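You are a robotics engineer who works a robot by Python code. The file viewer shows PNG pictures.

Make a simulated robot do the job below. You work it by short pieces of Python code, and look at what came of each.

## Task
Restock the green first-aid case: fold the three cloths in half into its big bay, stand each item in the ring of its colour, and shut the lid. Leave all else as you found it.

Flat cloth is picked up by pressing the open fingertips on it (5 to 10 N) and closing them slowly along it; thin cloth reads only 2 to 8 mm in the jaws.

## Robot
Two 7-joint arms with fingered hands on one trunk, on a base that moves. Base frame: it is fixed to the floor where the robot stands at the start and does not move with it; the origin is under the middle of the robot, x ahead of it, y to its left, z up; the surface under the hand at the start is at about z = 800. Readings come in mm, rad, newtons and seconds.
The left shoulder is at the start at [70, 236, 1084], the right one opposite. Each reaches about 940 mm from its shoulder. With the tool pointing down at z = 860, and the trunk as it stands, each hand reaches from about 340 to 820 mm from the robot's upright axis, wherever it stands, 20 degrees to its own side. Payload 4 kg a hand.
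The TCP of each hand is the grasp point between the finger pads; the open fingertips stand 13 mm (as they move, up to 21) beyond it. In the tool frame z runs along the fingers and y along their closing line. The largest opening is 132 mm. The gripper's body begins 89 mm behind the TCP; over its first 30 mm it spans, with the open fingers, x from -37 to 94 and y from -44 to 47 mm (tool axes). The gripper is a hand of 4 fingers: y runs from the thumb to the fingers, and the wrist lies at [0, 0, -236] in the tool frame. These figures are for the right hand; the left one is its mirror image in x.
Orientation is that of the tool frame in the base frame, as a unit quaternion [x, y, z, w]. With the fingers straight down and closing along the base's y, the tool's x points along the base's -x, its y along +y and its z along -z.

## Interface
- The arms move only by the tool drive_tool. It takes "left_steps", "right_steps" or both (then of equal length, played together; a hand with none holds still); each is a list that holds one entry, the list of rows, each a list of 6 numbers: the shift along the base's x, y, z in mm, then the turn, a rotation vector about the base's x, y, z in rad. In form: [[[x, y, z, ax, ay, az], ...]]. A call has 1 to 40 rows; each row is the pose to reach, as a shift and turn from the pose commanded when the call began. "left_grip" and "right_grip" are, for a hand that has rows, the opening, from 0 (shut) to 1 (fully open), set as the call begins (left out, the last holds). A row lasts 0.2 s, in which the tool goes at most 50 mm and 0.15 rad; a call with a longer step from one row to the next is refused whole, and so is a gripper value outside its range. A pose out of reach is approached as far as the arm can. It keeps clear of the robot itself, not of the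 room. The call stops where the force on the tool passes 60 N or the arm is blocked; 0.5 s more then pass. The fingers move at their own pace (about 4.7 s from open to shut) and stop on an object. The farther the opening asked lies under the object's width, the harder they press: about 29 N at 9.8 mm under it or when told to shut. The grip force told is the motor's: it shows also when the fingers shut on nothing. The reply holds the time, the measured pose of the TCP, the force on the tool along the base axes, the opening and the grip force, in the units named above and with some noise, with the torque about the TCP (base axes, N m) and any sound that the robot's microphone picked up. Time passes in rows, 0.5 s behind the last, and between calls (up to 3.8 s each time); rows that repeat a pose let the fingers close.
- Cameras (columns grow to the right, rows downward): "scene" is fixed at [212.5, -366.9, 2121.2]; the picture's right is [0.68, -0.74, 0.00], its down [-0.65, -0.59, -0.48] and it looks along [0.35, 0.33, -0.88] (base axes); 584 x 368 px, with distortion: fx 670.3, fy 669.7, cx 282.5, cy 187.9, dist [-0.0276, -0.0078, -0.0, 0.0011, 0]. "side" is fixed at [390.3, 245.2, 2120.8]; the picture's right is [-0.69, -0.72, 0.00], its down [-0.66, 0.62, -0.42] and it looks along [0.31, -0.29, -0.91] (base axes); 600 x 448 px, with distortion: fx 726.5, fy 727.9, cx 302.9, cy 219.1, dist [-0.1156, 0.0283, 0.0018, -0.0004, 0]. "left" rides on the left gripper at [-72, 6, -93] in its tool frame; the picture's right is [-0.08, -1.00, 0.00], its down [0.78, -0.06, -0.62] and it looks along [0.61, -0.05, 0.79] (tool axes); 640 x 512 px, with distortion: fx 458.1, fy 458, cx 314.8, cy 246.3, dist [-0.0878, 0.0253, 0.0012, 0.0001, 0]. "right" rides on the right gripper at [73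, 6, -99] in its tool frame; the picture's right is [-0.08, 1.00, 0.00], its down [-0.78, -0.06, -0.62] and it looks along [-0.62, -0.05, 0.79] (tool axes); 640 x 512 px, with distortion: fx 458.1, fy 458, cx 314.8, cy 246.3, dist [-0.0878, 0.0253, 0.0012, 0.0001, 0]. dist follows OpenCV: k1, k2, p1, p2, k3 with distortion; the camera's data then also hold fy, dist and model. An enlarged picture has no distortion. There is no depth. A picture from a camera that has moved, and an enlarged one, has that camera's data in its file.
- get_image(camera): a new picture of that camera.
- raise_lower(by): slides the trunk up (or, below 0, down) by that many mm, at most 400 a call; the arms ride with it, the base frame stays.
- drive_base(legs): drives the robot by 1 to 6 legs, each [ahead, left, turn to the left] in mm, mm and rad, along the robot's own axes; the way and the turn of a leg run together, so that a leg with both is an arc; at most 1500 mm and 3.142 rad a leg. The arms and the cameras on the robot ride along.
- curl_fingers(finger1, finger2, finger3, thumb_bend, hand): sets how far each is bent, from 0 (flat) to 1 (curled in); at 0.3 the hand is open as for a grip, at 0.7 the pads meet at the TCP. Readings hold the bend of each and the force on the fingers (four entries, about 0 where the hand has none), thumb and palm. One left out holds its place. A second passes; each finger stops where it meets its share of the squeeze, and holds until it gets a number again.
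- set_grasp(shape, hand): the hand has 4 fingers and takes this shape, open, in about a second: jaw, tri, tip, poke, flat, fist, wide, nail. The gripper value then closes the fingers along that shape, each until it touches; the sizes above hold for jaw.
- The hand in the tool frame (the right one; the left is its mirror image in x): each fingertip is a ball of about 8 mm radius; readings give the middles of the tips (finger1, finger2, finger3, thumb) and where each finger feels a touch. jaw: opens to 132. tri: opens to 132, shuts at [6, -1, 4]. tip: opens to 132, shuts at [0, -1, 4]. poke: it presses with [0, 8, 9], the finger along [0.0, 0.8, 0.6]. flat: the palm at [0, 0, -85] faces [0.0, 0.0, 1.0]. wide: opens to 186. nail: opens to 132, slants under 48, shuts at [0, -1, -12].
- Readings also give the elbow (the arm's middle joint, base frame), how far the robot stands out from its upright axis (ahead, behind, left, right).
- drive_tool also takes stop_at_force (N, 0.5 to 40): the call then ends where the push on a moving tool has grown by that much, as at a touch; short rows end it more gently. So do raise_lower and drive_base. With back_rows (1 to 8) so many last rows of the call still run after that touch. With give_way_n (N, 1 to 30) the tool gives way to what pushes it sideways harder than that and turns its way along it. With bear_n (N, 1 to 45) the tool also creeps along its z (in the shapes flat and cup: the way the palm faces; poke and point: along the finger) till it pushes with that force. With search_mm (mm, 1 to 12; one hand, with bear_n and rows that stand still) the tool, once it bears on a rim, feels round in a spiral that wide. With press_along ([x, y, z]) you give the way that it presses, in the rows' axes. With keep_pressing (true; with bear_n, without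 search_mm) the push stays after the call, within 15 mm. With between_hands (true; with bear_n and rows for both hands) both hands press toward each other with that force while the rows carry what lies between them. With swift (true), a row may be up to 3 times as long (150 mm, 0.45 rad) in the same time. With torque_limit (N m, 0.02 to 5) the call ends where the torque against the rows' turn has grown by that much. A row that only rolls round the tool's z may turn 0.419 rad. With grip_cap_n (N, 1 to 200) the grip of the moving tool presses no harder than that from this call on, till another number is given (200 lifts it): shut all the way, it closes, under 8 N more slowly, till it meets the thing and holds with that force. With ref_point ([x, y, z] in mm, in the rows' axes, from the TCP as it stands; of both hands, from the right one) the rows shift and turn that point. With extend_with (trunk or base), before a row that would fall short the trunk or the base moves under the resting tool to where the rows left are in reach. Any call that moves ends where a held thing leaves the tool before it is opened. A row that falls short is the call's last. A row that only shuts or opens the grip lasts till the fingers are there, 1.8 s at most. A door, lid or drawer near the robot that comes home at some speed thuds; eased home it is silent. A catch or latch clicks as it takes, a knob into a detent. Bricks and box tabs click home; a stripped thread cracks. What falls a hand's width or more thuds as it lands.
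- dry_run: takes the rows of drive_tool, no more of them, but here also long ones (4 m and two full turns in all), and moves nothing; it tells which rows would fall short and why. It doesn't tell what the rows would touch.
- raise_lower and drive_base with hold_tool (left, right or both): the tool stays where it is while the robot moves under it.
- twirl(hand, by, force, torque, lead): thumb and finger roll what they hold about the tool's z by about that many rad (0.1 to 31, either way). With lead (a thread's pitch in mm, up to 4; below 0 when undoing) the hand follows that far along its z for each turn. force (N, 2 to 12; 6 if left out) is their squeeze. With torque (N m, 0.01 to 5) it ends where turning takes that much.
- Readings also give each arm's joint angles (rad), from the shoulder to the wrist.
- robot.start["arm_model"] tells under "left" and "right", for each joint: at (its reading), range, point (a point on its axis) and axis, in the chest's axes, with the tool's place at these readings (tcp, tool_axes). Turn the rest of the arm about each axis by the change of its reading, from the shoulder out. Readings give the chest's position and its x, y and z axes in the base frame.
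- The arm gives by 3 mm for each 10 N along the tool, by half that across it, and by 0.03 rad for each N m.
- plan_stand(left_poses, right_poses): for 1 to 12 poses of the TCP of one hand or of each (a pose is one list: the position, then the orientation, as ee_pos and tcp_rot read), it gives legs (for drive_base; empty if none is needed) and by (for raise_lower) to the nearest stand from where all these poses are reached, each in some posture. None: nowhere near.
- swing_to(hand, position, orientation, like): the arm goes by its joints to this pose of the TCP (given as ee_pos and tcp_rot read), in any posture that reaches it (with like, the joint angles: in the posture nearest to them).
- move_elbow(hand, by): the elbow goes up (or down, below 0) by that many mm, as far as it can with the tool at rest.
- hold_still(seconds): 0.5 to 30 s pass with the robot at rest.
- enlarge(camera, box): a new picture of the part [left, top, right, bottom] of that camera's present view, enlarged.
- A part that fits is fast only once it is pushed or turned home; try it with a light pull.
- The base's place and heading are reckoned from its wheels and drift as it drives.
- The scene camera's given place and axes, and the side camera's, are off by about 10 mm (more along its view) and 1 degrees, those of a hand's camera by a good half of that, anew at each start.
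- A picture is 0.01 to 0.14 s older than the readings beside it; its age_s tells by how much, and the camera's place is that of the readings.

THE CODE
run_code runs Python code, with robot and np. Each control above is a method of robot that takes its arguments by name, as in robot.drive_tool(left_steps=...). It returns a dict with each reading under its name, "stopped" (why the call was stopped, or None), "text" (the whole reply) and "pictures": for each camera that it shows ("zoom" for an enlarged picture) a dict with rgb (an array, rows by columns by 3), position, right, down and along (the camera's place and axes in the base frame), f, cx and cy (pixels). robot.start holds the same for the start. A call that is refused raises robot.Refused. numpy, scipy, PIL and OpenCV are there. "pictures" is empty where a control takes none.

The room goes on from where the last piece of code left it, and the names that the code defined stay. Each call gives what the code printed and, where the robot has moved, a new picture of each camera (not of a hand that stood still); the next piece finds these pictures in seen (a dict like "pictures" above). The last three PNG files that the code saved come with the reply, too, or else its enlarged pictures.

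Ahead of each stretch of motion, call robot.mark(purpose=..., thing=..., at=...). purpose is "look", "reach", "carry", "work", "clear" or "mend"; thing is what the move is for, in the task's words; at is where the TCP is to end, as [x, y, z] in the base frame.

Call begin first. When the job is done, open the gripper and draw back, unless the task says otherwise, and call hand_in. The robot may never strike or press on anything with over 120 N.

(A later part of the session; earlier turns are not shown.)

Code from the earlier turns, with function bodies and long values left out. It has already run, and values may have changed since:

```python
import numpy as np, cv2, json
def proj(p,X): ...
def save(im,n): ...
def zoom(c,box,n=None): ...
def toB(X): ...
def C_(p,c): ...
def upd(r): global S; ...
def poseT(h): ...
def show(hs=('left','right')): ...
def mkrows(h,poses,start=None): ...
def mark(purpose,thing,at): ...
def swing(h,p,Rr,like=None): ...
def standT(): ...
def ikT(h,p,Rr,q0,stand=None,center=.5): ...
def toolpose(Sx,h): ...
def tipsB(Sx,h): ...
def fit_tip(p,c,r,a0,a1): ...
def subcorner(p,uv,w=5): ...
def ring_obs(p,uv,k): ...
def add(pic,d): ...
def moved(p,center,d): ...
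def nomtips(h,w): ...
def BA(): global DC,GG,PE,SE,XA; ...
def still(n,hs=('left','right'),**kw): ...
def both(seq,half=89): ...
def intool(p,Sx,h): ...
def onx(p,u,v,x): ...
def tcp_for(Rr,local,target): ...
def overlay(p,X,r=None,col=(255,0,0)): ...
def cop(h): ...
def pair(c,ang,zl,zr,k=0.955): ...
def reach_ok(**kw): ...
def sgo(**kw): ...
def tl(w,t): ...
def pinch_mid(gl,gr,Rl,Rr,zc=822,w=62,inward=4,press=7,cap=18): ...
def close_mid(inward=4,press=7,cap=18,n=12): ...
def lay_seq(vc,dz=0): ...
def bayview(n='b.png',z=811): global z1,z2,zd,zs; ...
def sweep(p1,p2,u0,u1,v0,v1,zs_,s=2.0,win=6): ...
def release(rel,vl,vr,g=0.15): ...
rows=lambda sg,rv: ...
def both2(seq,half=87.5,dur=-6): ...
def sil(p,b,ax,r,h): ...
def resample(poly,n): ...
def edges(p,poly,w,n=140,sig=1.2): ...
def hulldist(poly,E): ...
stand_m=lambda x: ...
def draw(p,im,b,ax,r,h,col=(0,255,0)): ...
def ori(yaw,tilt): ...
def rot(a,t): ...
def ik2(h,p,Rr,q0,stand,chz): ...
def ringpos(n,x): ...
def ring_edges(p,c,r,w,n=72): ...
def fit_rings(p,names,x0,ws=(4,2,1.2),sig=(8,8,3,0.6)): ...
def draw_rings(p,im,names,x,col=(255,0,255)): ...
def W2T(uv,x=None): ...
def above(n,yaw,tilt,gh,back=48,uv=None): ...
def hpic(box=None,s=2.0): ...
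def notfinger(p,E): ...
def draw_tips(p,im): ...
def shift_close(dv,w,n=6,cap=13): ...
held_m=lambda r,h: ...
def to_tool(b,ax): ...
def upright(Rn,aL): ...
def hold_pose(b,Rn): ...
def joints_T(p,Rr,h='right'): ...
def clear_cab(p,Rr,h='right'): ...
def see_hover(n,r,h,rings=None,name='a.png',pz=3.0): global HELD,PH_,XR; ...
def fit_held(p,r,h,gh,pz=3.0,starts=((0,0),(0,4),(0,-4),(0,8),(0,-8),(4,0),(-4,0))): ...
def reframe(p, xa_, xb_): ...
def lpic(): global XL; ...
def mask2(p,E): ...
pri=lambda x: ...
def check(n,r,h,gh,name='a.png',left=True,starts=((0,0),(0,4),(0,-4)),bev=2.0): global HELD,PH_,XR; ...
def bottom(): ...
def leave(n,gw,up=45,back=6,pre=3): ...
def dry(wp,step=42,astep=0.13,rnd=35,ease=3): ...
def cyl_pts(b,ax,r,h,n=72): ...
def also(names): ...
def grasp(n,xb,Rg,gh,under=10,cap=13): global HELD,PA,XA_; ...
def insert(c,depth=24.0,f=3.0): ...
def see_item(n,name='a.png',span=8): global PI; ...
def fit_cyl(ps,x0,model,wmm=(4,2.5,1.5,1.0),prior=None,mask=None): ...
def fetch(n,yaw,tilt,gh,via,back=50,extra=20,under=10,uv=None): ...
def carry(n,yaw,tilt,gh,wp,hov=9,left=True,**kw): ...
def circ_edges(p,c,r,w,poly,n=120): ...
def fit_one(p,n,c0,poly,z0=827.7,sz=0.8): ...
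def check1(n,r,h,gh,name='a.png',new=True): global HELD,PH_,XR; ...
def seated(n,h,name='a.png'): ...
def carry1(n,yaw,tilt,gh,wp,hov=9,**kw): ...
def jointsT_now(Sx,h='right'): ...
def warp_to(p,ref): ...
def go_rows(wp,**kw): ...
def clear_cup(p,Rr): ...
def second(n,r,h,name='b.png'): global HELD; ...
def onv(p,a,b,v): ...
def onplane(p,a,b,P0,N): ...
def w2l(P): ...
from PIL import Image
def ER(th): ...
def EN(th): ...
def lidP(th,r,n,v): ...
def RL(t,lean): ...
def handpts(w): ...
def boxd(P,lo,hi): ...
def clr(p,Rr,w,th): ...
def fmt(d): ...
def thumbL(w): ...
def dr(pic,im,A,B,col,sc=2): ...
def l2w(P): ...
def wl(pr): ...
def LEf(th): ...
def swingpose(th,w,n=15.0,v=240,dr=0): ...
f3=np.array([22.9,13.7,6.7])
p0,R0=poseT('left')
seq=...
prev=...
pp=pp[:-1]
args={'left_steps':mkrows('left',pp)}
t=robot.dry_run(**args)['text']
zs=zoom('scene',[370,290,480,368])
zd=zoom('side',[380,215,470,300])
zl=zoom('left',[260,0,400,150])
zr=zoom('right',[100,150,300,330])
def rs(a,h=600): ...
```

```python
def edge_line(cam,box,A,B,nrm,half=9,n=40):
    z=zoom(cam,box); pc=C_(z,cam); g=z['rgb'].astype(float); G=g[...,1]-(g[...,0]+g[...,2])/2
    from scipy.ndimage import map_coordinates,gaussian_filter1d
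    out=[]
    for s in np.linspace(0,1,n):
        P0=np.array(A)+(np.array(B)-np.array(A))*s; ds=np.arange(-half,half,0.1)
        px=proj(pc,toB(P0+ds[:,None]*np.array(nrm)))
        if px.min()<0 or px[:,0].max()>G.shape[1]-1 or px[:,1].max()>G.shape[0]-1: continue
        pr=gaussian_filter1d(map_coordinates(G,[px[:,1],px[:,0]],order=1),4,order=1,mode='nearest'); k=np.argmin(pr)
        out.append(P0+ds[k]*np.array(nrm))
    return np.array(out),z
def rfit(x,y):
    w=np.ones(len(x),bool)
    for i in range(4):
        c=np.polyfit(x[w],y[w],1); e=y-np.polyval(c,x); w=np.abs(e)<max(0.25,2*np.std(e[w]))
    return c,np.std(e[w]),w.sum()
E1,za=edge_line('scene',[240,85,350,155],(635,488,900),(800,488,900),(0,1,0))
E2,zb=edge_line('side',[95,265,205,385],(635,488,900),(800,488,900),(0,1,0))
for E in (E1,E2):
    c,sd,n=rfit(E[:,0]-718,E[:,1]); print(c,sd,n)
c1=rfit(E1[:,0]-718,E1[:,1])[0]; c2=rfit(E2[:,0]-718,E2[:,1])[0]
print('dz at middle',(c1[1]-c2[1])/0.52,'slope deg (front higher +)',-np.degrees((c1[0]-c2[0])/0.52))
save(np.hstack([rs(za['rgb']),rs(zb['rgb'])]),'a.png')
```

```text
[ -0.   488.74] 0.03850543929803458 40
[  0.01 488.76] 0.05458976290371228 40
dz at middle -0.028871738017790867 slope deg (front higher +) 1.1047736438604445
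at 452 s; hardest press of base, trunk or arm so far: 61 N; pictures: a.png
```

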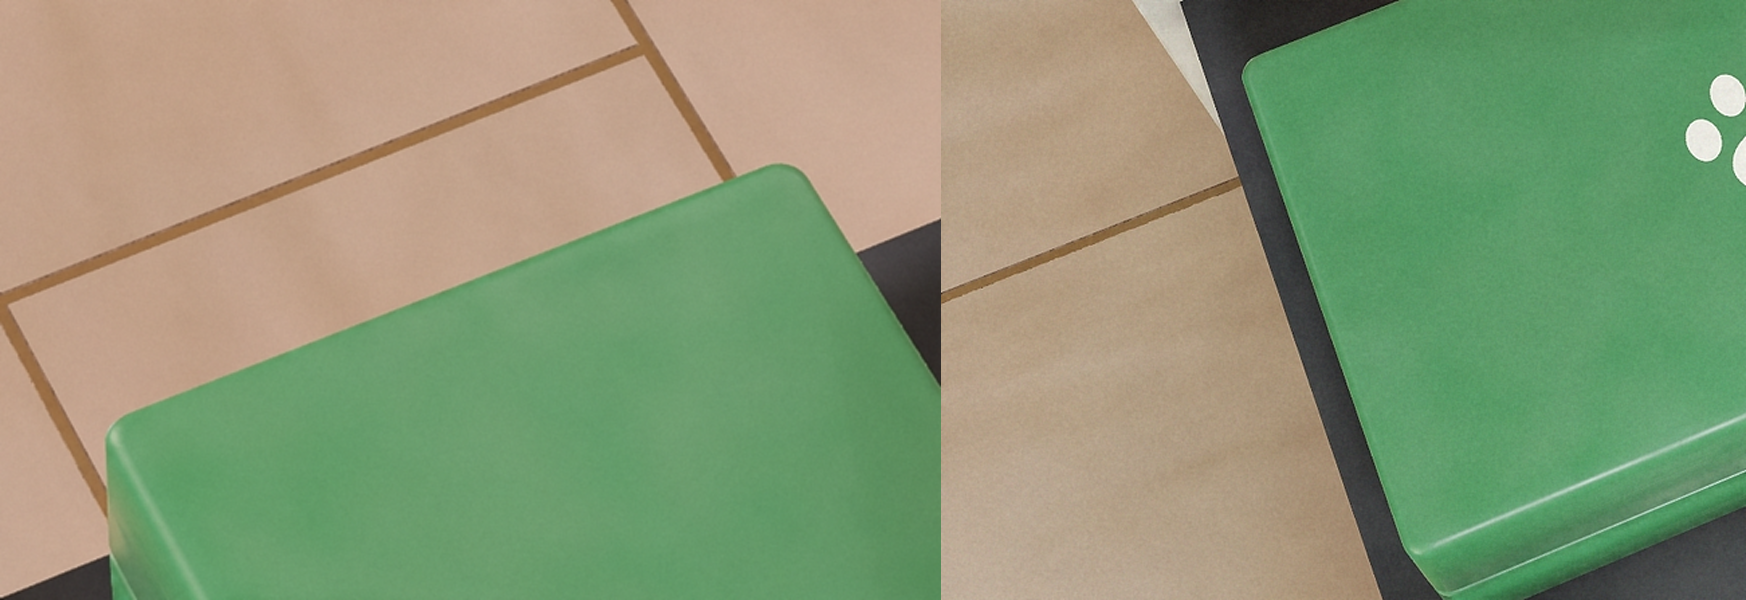

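```python
p0,R0=poseT('left')
pp=[(p0+[0,0,-1.0*k],R0) for k in range(1,11)]
mark('work','lid of the first-aid case',pp[-1][0])
r=upd(robot.drive_tool(left_steps=mkrows('left',pp),stop_at_force=15,grip_cap_n=40)); print(r['stopped']); print('\n'.join(l for l in r['text'].split('\n') if not l.startswith('right'))); show(['left'])
def slope():
    E1,za=edge_line('scene',[240,85,350,155],(635,488,900),(800,488,900),(0,1,0))
    E2,zb=edge_line('side',[95,265,205,385],(635,488,900),(800,488,900),(0,1,0))
    c1=rfit(E1[:,0]-718,E1[:,1])[0]; c2=rfit(E2[:,0]-718,E2[:,1])[0]
    print('v',c2[1],'dz at middle',(c1[1]-c2[1])/0.52,'slope deg (front higher +)',-np.degrees((c1[0]-c2[0])/0.52))
slope()
Image.fromarray(robot.get_image(camera='right')['pictures']['right']['rgb']).save('r.png')
```

```text
None
clock: 454.5
left_ee_pos: [639.0, -1.0, 847.7]
left_tcp_rot: [-0.476, 0.691, -0.449, 0.307]
left_contact_force: [-1.9, 2.0, 9.7]
left_moment: [-0.13, -0.2, 0.02]
left_grip_width: 10.3
left_grasp_force: 0.0
left_shape: jaw
left_bend: [0.67, 0.68, 0.67, 0.66]
left_finger forces: [0.1, 0.0, 0.0, 0.0, 10.2, 0.1]
left_fingertips: [[-23.0, 11.8, 4.0], [0.5, 12.8, 4.9], [22.5, 13.0, 4.8], [0.0, -16.2, 4.2]]
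left_touch: [-, -, -, [0.7, -9.6, 6.9]]
left_joint angles: [1.457, 0.515, -2.396, 2.035, 0.768, -1.164, -1.735]
left_elbow: [473.1, 356.1, 1141.1]
left joints allow a turn about the tool's z of: [1.571, -6.283]
trunk travel left (down, up): [-680.0, 260.0]
robot x, y, heading: [52.1, 17.9, -0.116]
stands out: [610.0, 290.0, 470.0, 560.0]
chest position: [54.6, 14.1, 1199.0]
chest axes: [[0.9933, -0.1154, -0.0022], [0.1154, 0.9933, 0.0004], [0.0021, -0.0006, 1.0]]
heard: click
hardest press of base, trunk or arm so far: 61 N
stops so far: 2
t 454.5 stopped: None base [52.1, 17.9, -0.116] chest z 1199.0
left uvz [595.8 231.  847.7] z [ 0.91  0.   -0.41] y [-0.41 -0.01 -0.91] F [-2.5  1.2  9.7] w 10.3 g 0.0 ff [0.1, 0.0, 0.0, 0.0, 10.2, 0.1]
    q [ 1.46  0.52 -2.4   2.04  0.77 -1.16 -1.74] tips [[-23.0, 11.8, 4.0], [0.5, 12.8, 4.9], [22.5, 13.0, 4.8], [0.0, -16.2, 4.2]]
v 488.5620066518845 dz at middle -2.220522769912765 slope deg (front higher +) -0.07231601030129962
at 454 s; hardest press of base, trunk or arm so far: 61 N; pictures: scene, left, side, r.png
```

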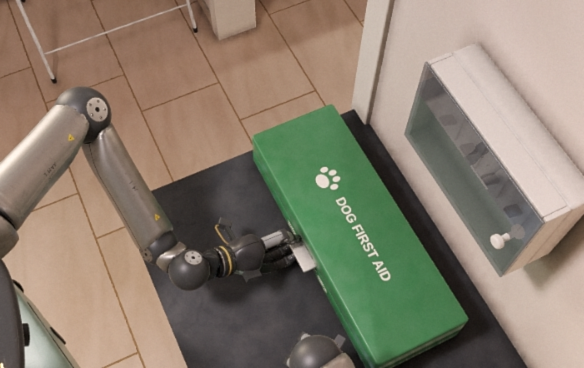

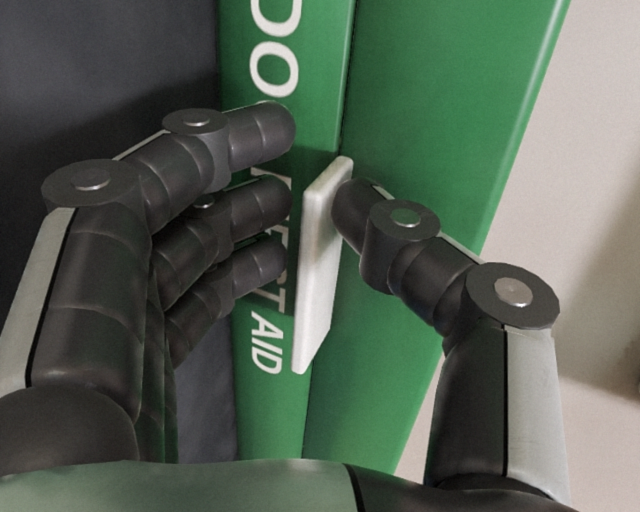

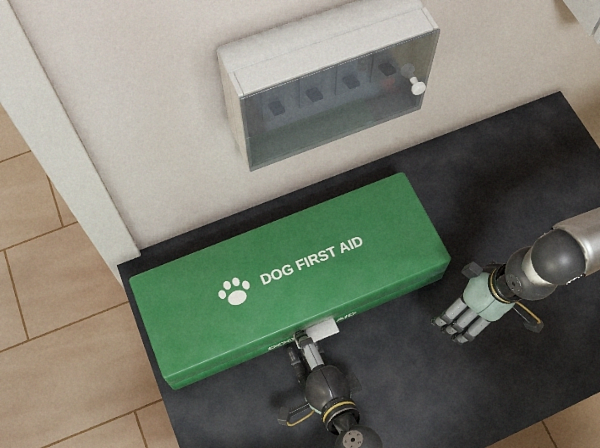

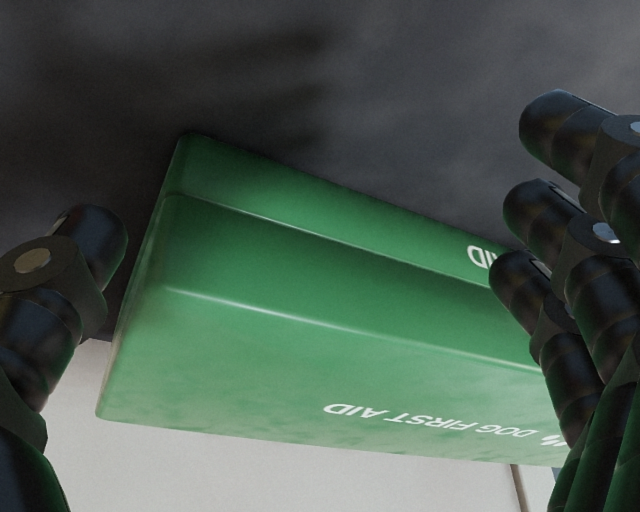

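```python
cmd=pp[-1]; Rc=cmd[1]
way=[(595.3,231,852,65.5),(590,231,855,65.5),(579,231,858,65.5),(563,232,863,65.5),(546,236,872,65),(531,243,885,64),(518,252,898,63),(509,260,908,62),(504,265,914,61.5),(503,266,915,61.4)]
pq=[(np.array(a[:3],float),RL(a[3],0)) for a in way]; pq[0]=(pq[0][0],Rc)
args={'left_steps':mkrows('left',pq,start=cmd)}
print(np.array(args['left_steps'][0]).round(3))
t=robot.dry_run(**args)['text']; print(t[:60])
if t.startswith('every row is in reach'):
    mark('clear','lid of the first-aid case',pq[-1][0])
    r=upd(robot.drive_tool(**args,left_grip=0.55)); print(r['stopped'],[l for l in r['text'].split('\n') if 'heard' in l]); show()
    slope()
    Image.fromarray(robot.get_image(camera='right')['pictures']['right']['rgb']).save('r.png')
```

```text
[[ -0.35   0.12   7.4    0.     0.     0.  ]
 [ -5.29   2.04  10.4    0.     0.01  -0.  ]
 [-15.54   6.03  13.4    0.     0.01  -0.  ]
 [-30.09  12.77  18.4    0.     0.01  -0.  ]
 [-44.48  22.67  27.4    0.01   0.01  -0.  ]
 [-55.91  34.63  40.4    0.01   0.03  -0.  ]
 [-64.76  47.74  53.4    0.02   0.05  -0.  ]
 [-70.25  58.46  63.4    0.03   0.06  -0.  ]
 [-73.09  64.93  69.4    0.03   0.07  -0.  ]
 [-73.66  66.23  70.4    0.03   0.07  -0.  ]]
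every row is in reach
left fingertips at the last pose, as n
None []
t 457.5 stopped: None base [52.2, 17.9, -0.116] chest z 1200.9
left uvz [503.6 266.4 913.4] z [ 0.87 -0.   -0.48] y [-0.48 -0.   -0.87] F [-0.5  0.1 -0.2] w 72.5 g 0.1 ff [0.1, 0.1, 0.1, 0.0, 0.0, 0.1]
    q [ 1.26  0.85 -2.18  2.44  1.07 -1.18 -2.4 ] tips [[-23.8, 43.9, 5.4], [-0.1, 44.3, 5.0], [22.9, 43.6, 4.5], [-0.3, -46.3, 4.0]]
right uvz [534.5 -39.6 924.9] z [ 0.22  0.14 -0.97] y [-0.53  0.85  0.  ] F [-0.  -0.2 -0.1] w 98.2 g 0.1 ff [0.0, 0.0, 0.0, 0.1, 0.0, 0.0]
    q [ 1.98  0.87 -1.96  2.32 -1.23 -0.08  1.11] tips [[22.9, 57.4, 4.8], [0.1, 56.6, 6.0], [-22.9, 57.0, 6.5], [-0.5, -59.7, 3.7]]
v 488.5494589800441 dz at middle -2.229907896980876 slope deg (front higher +) -0.0987015816274843
at 457 s; hardest press of base, trunk or arm so far: 61 N; pictures: scene, left, side, r.png
```

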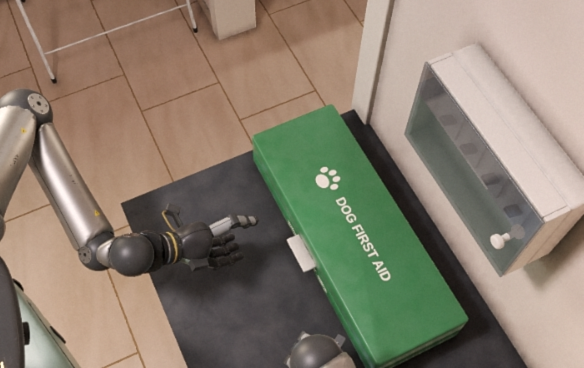

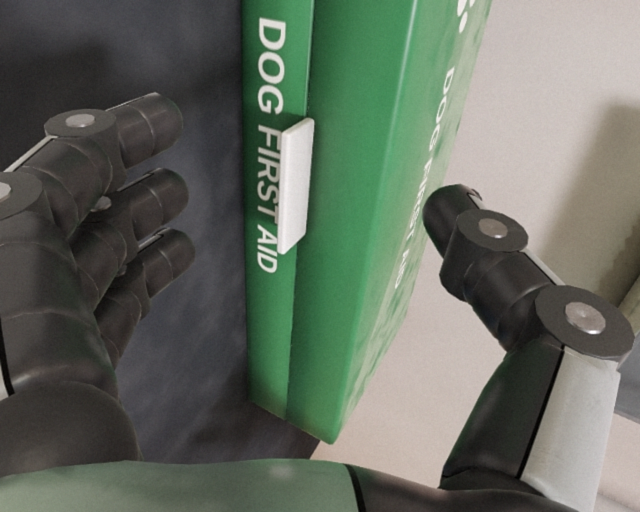

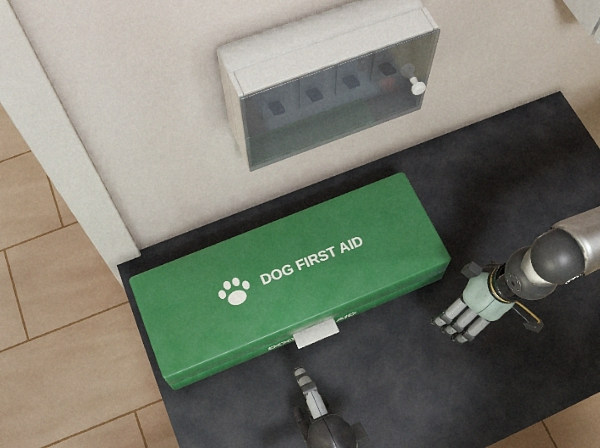

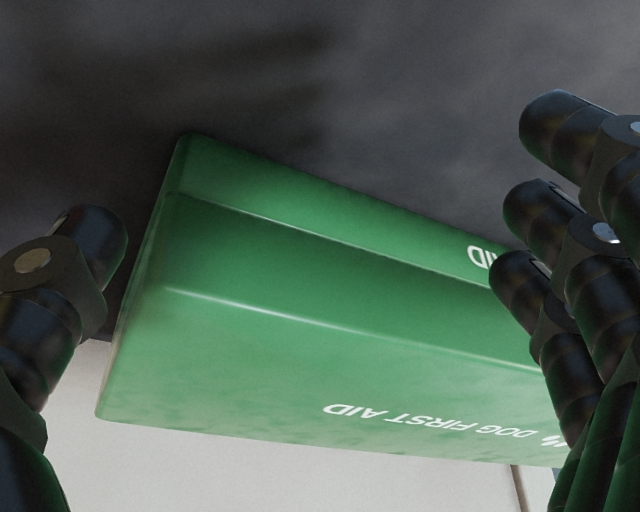

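```python
st=robot.start['pictures']
save(np.vstack([np.hstack([st['scene']['rgb'],seen['scene']['rgb']])]),'a.png')
save(np.hstack([st['side']['rgb'],seen['side']['rgb']]),'b.png')
```

```text
at 457 s; hardest press of base, trunk or arm so far: 61 N; pictures: a.png, b.png
```

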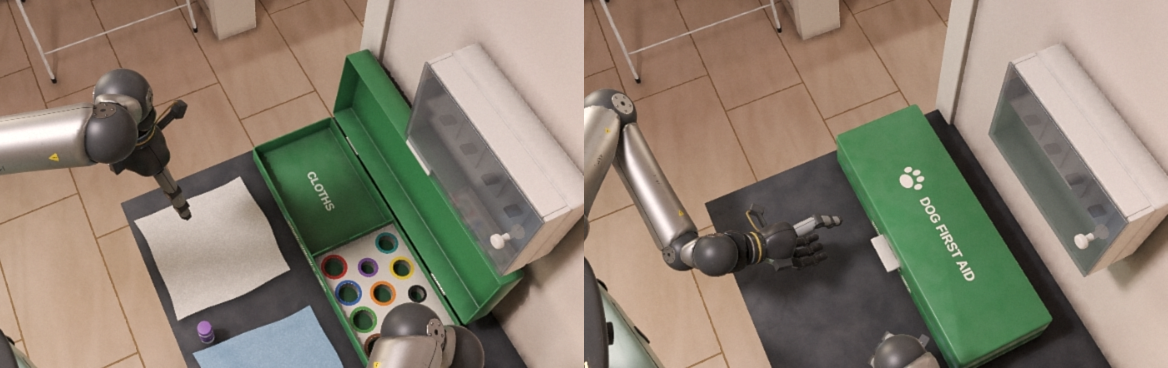

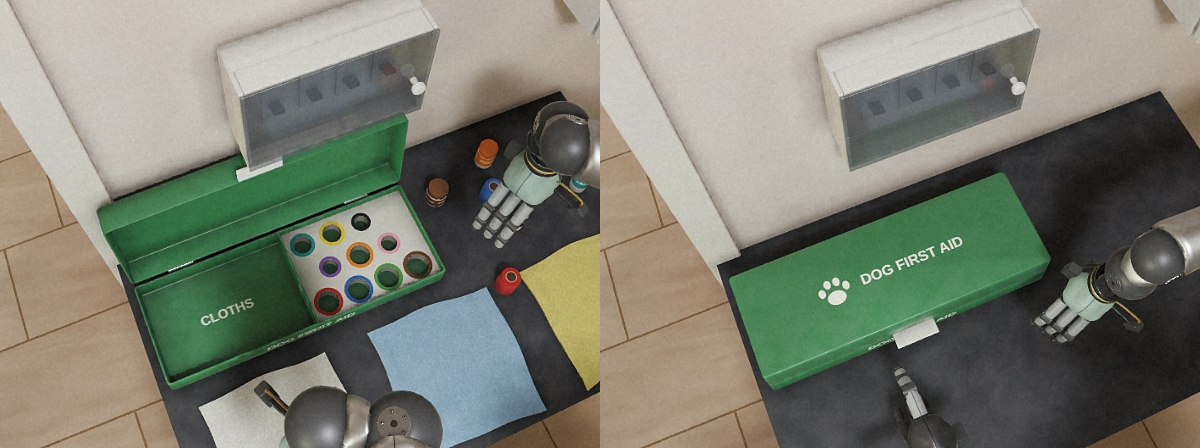

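Request:
hand_in()

```text
Handed in.
```

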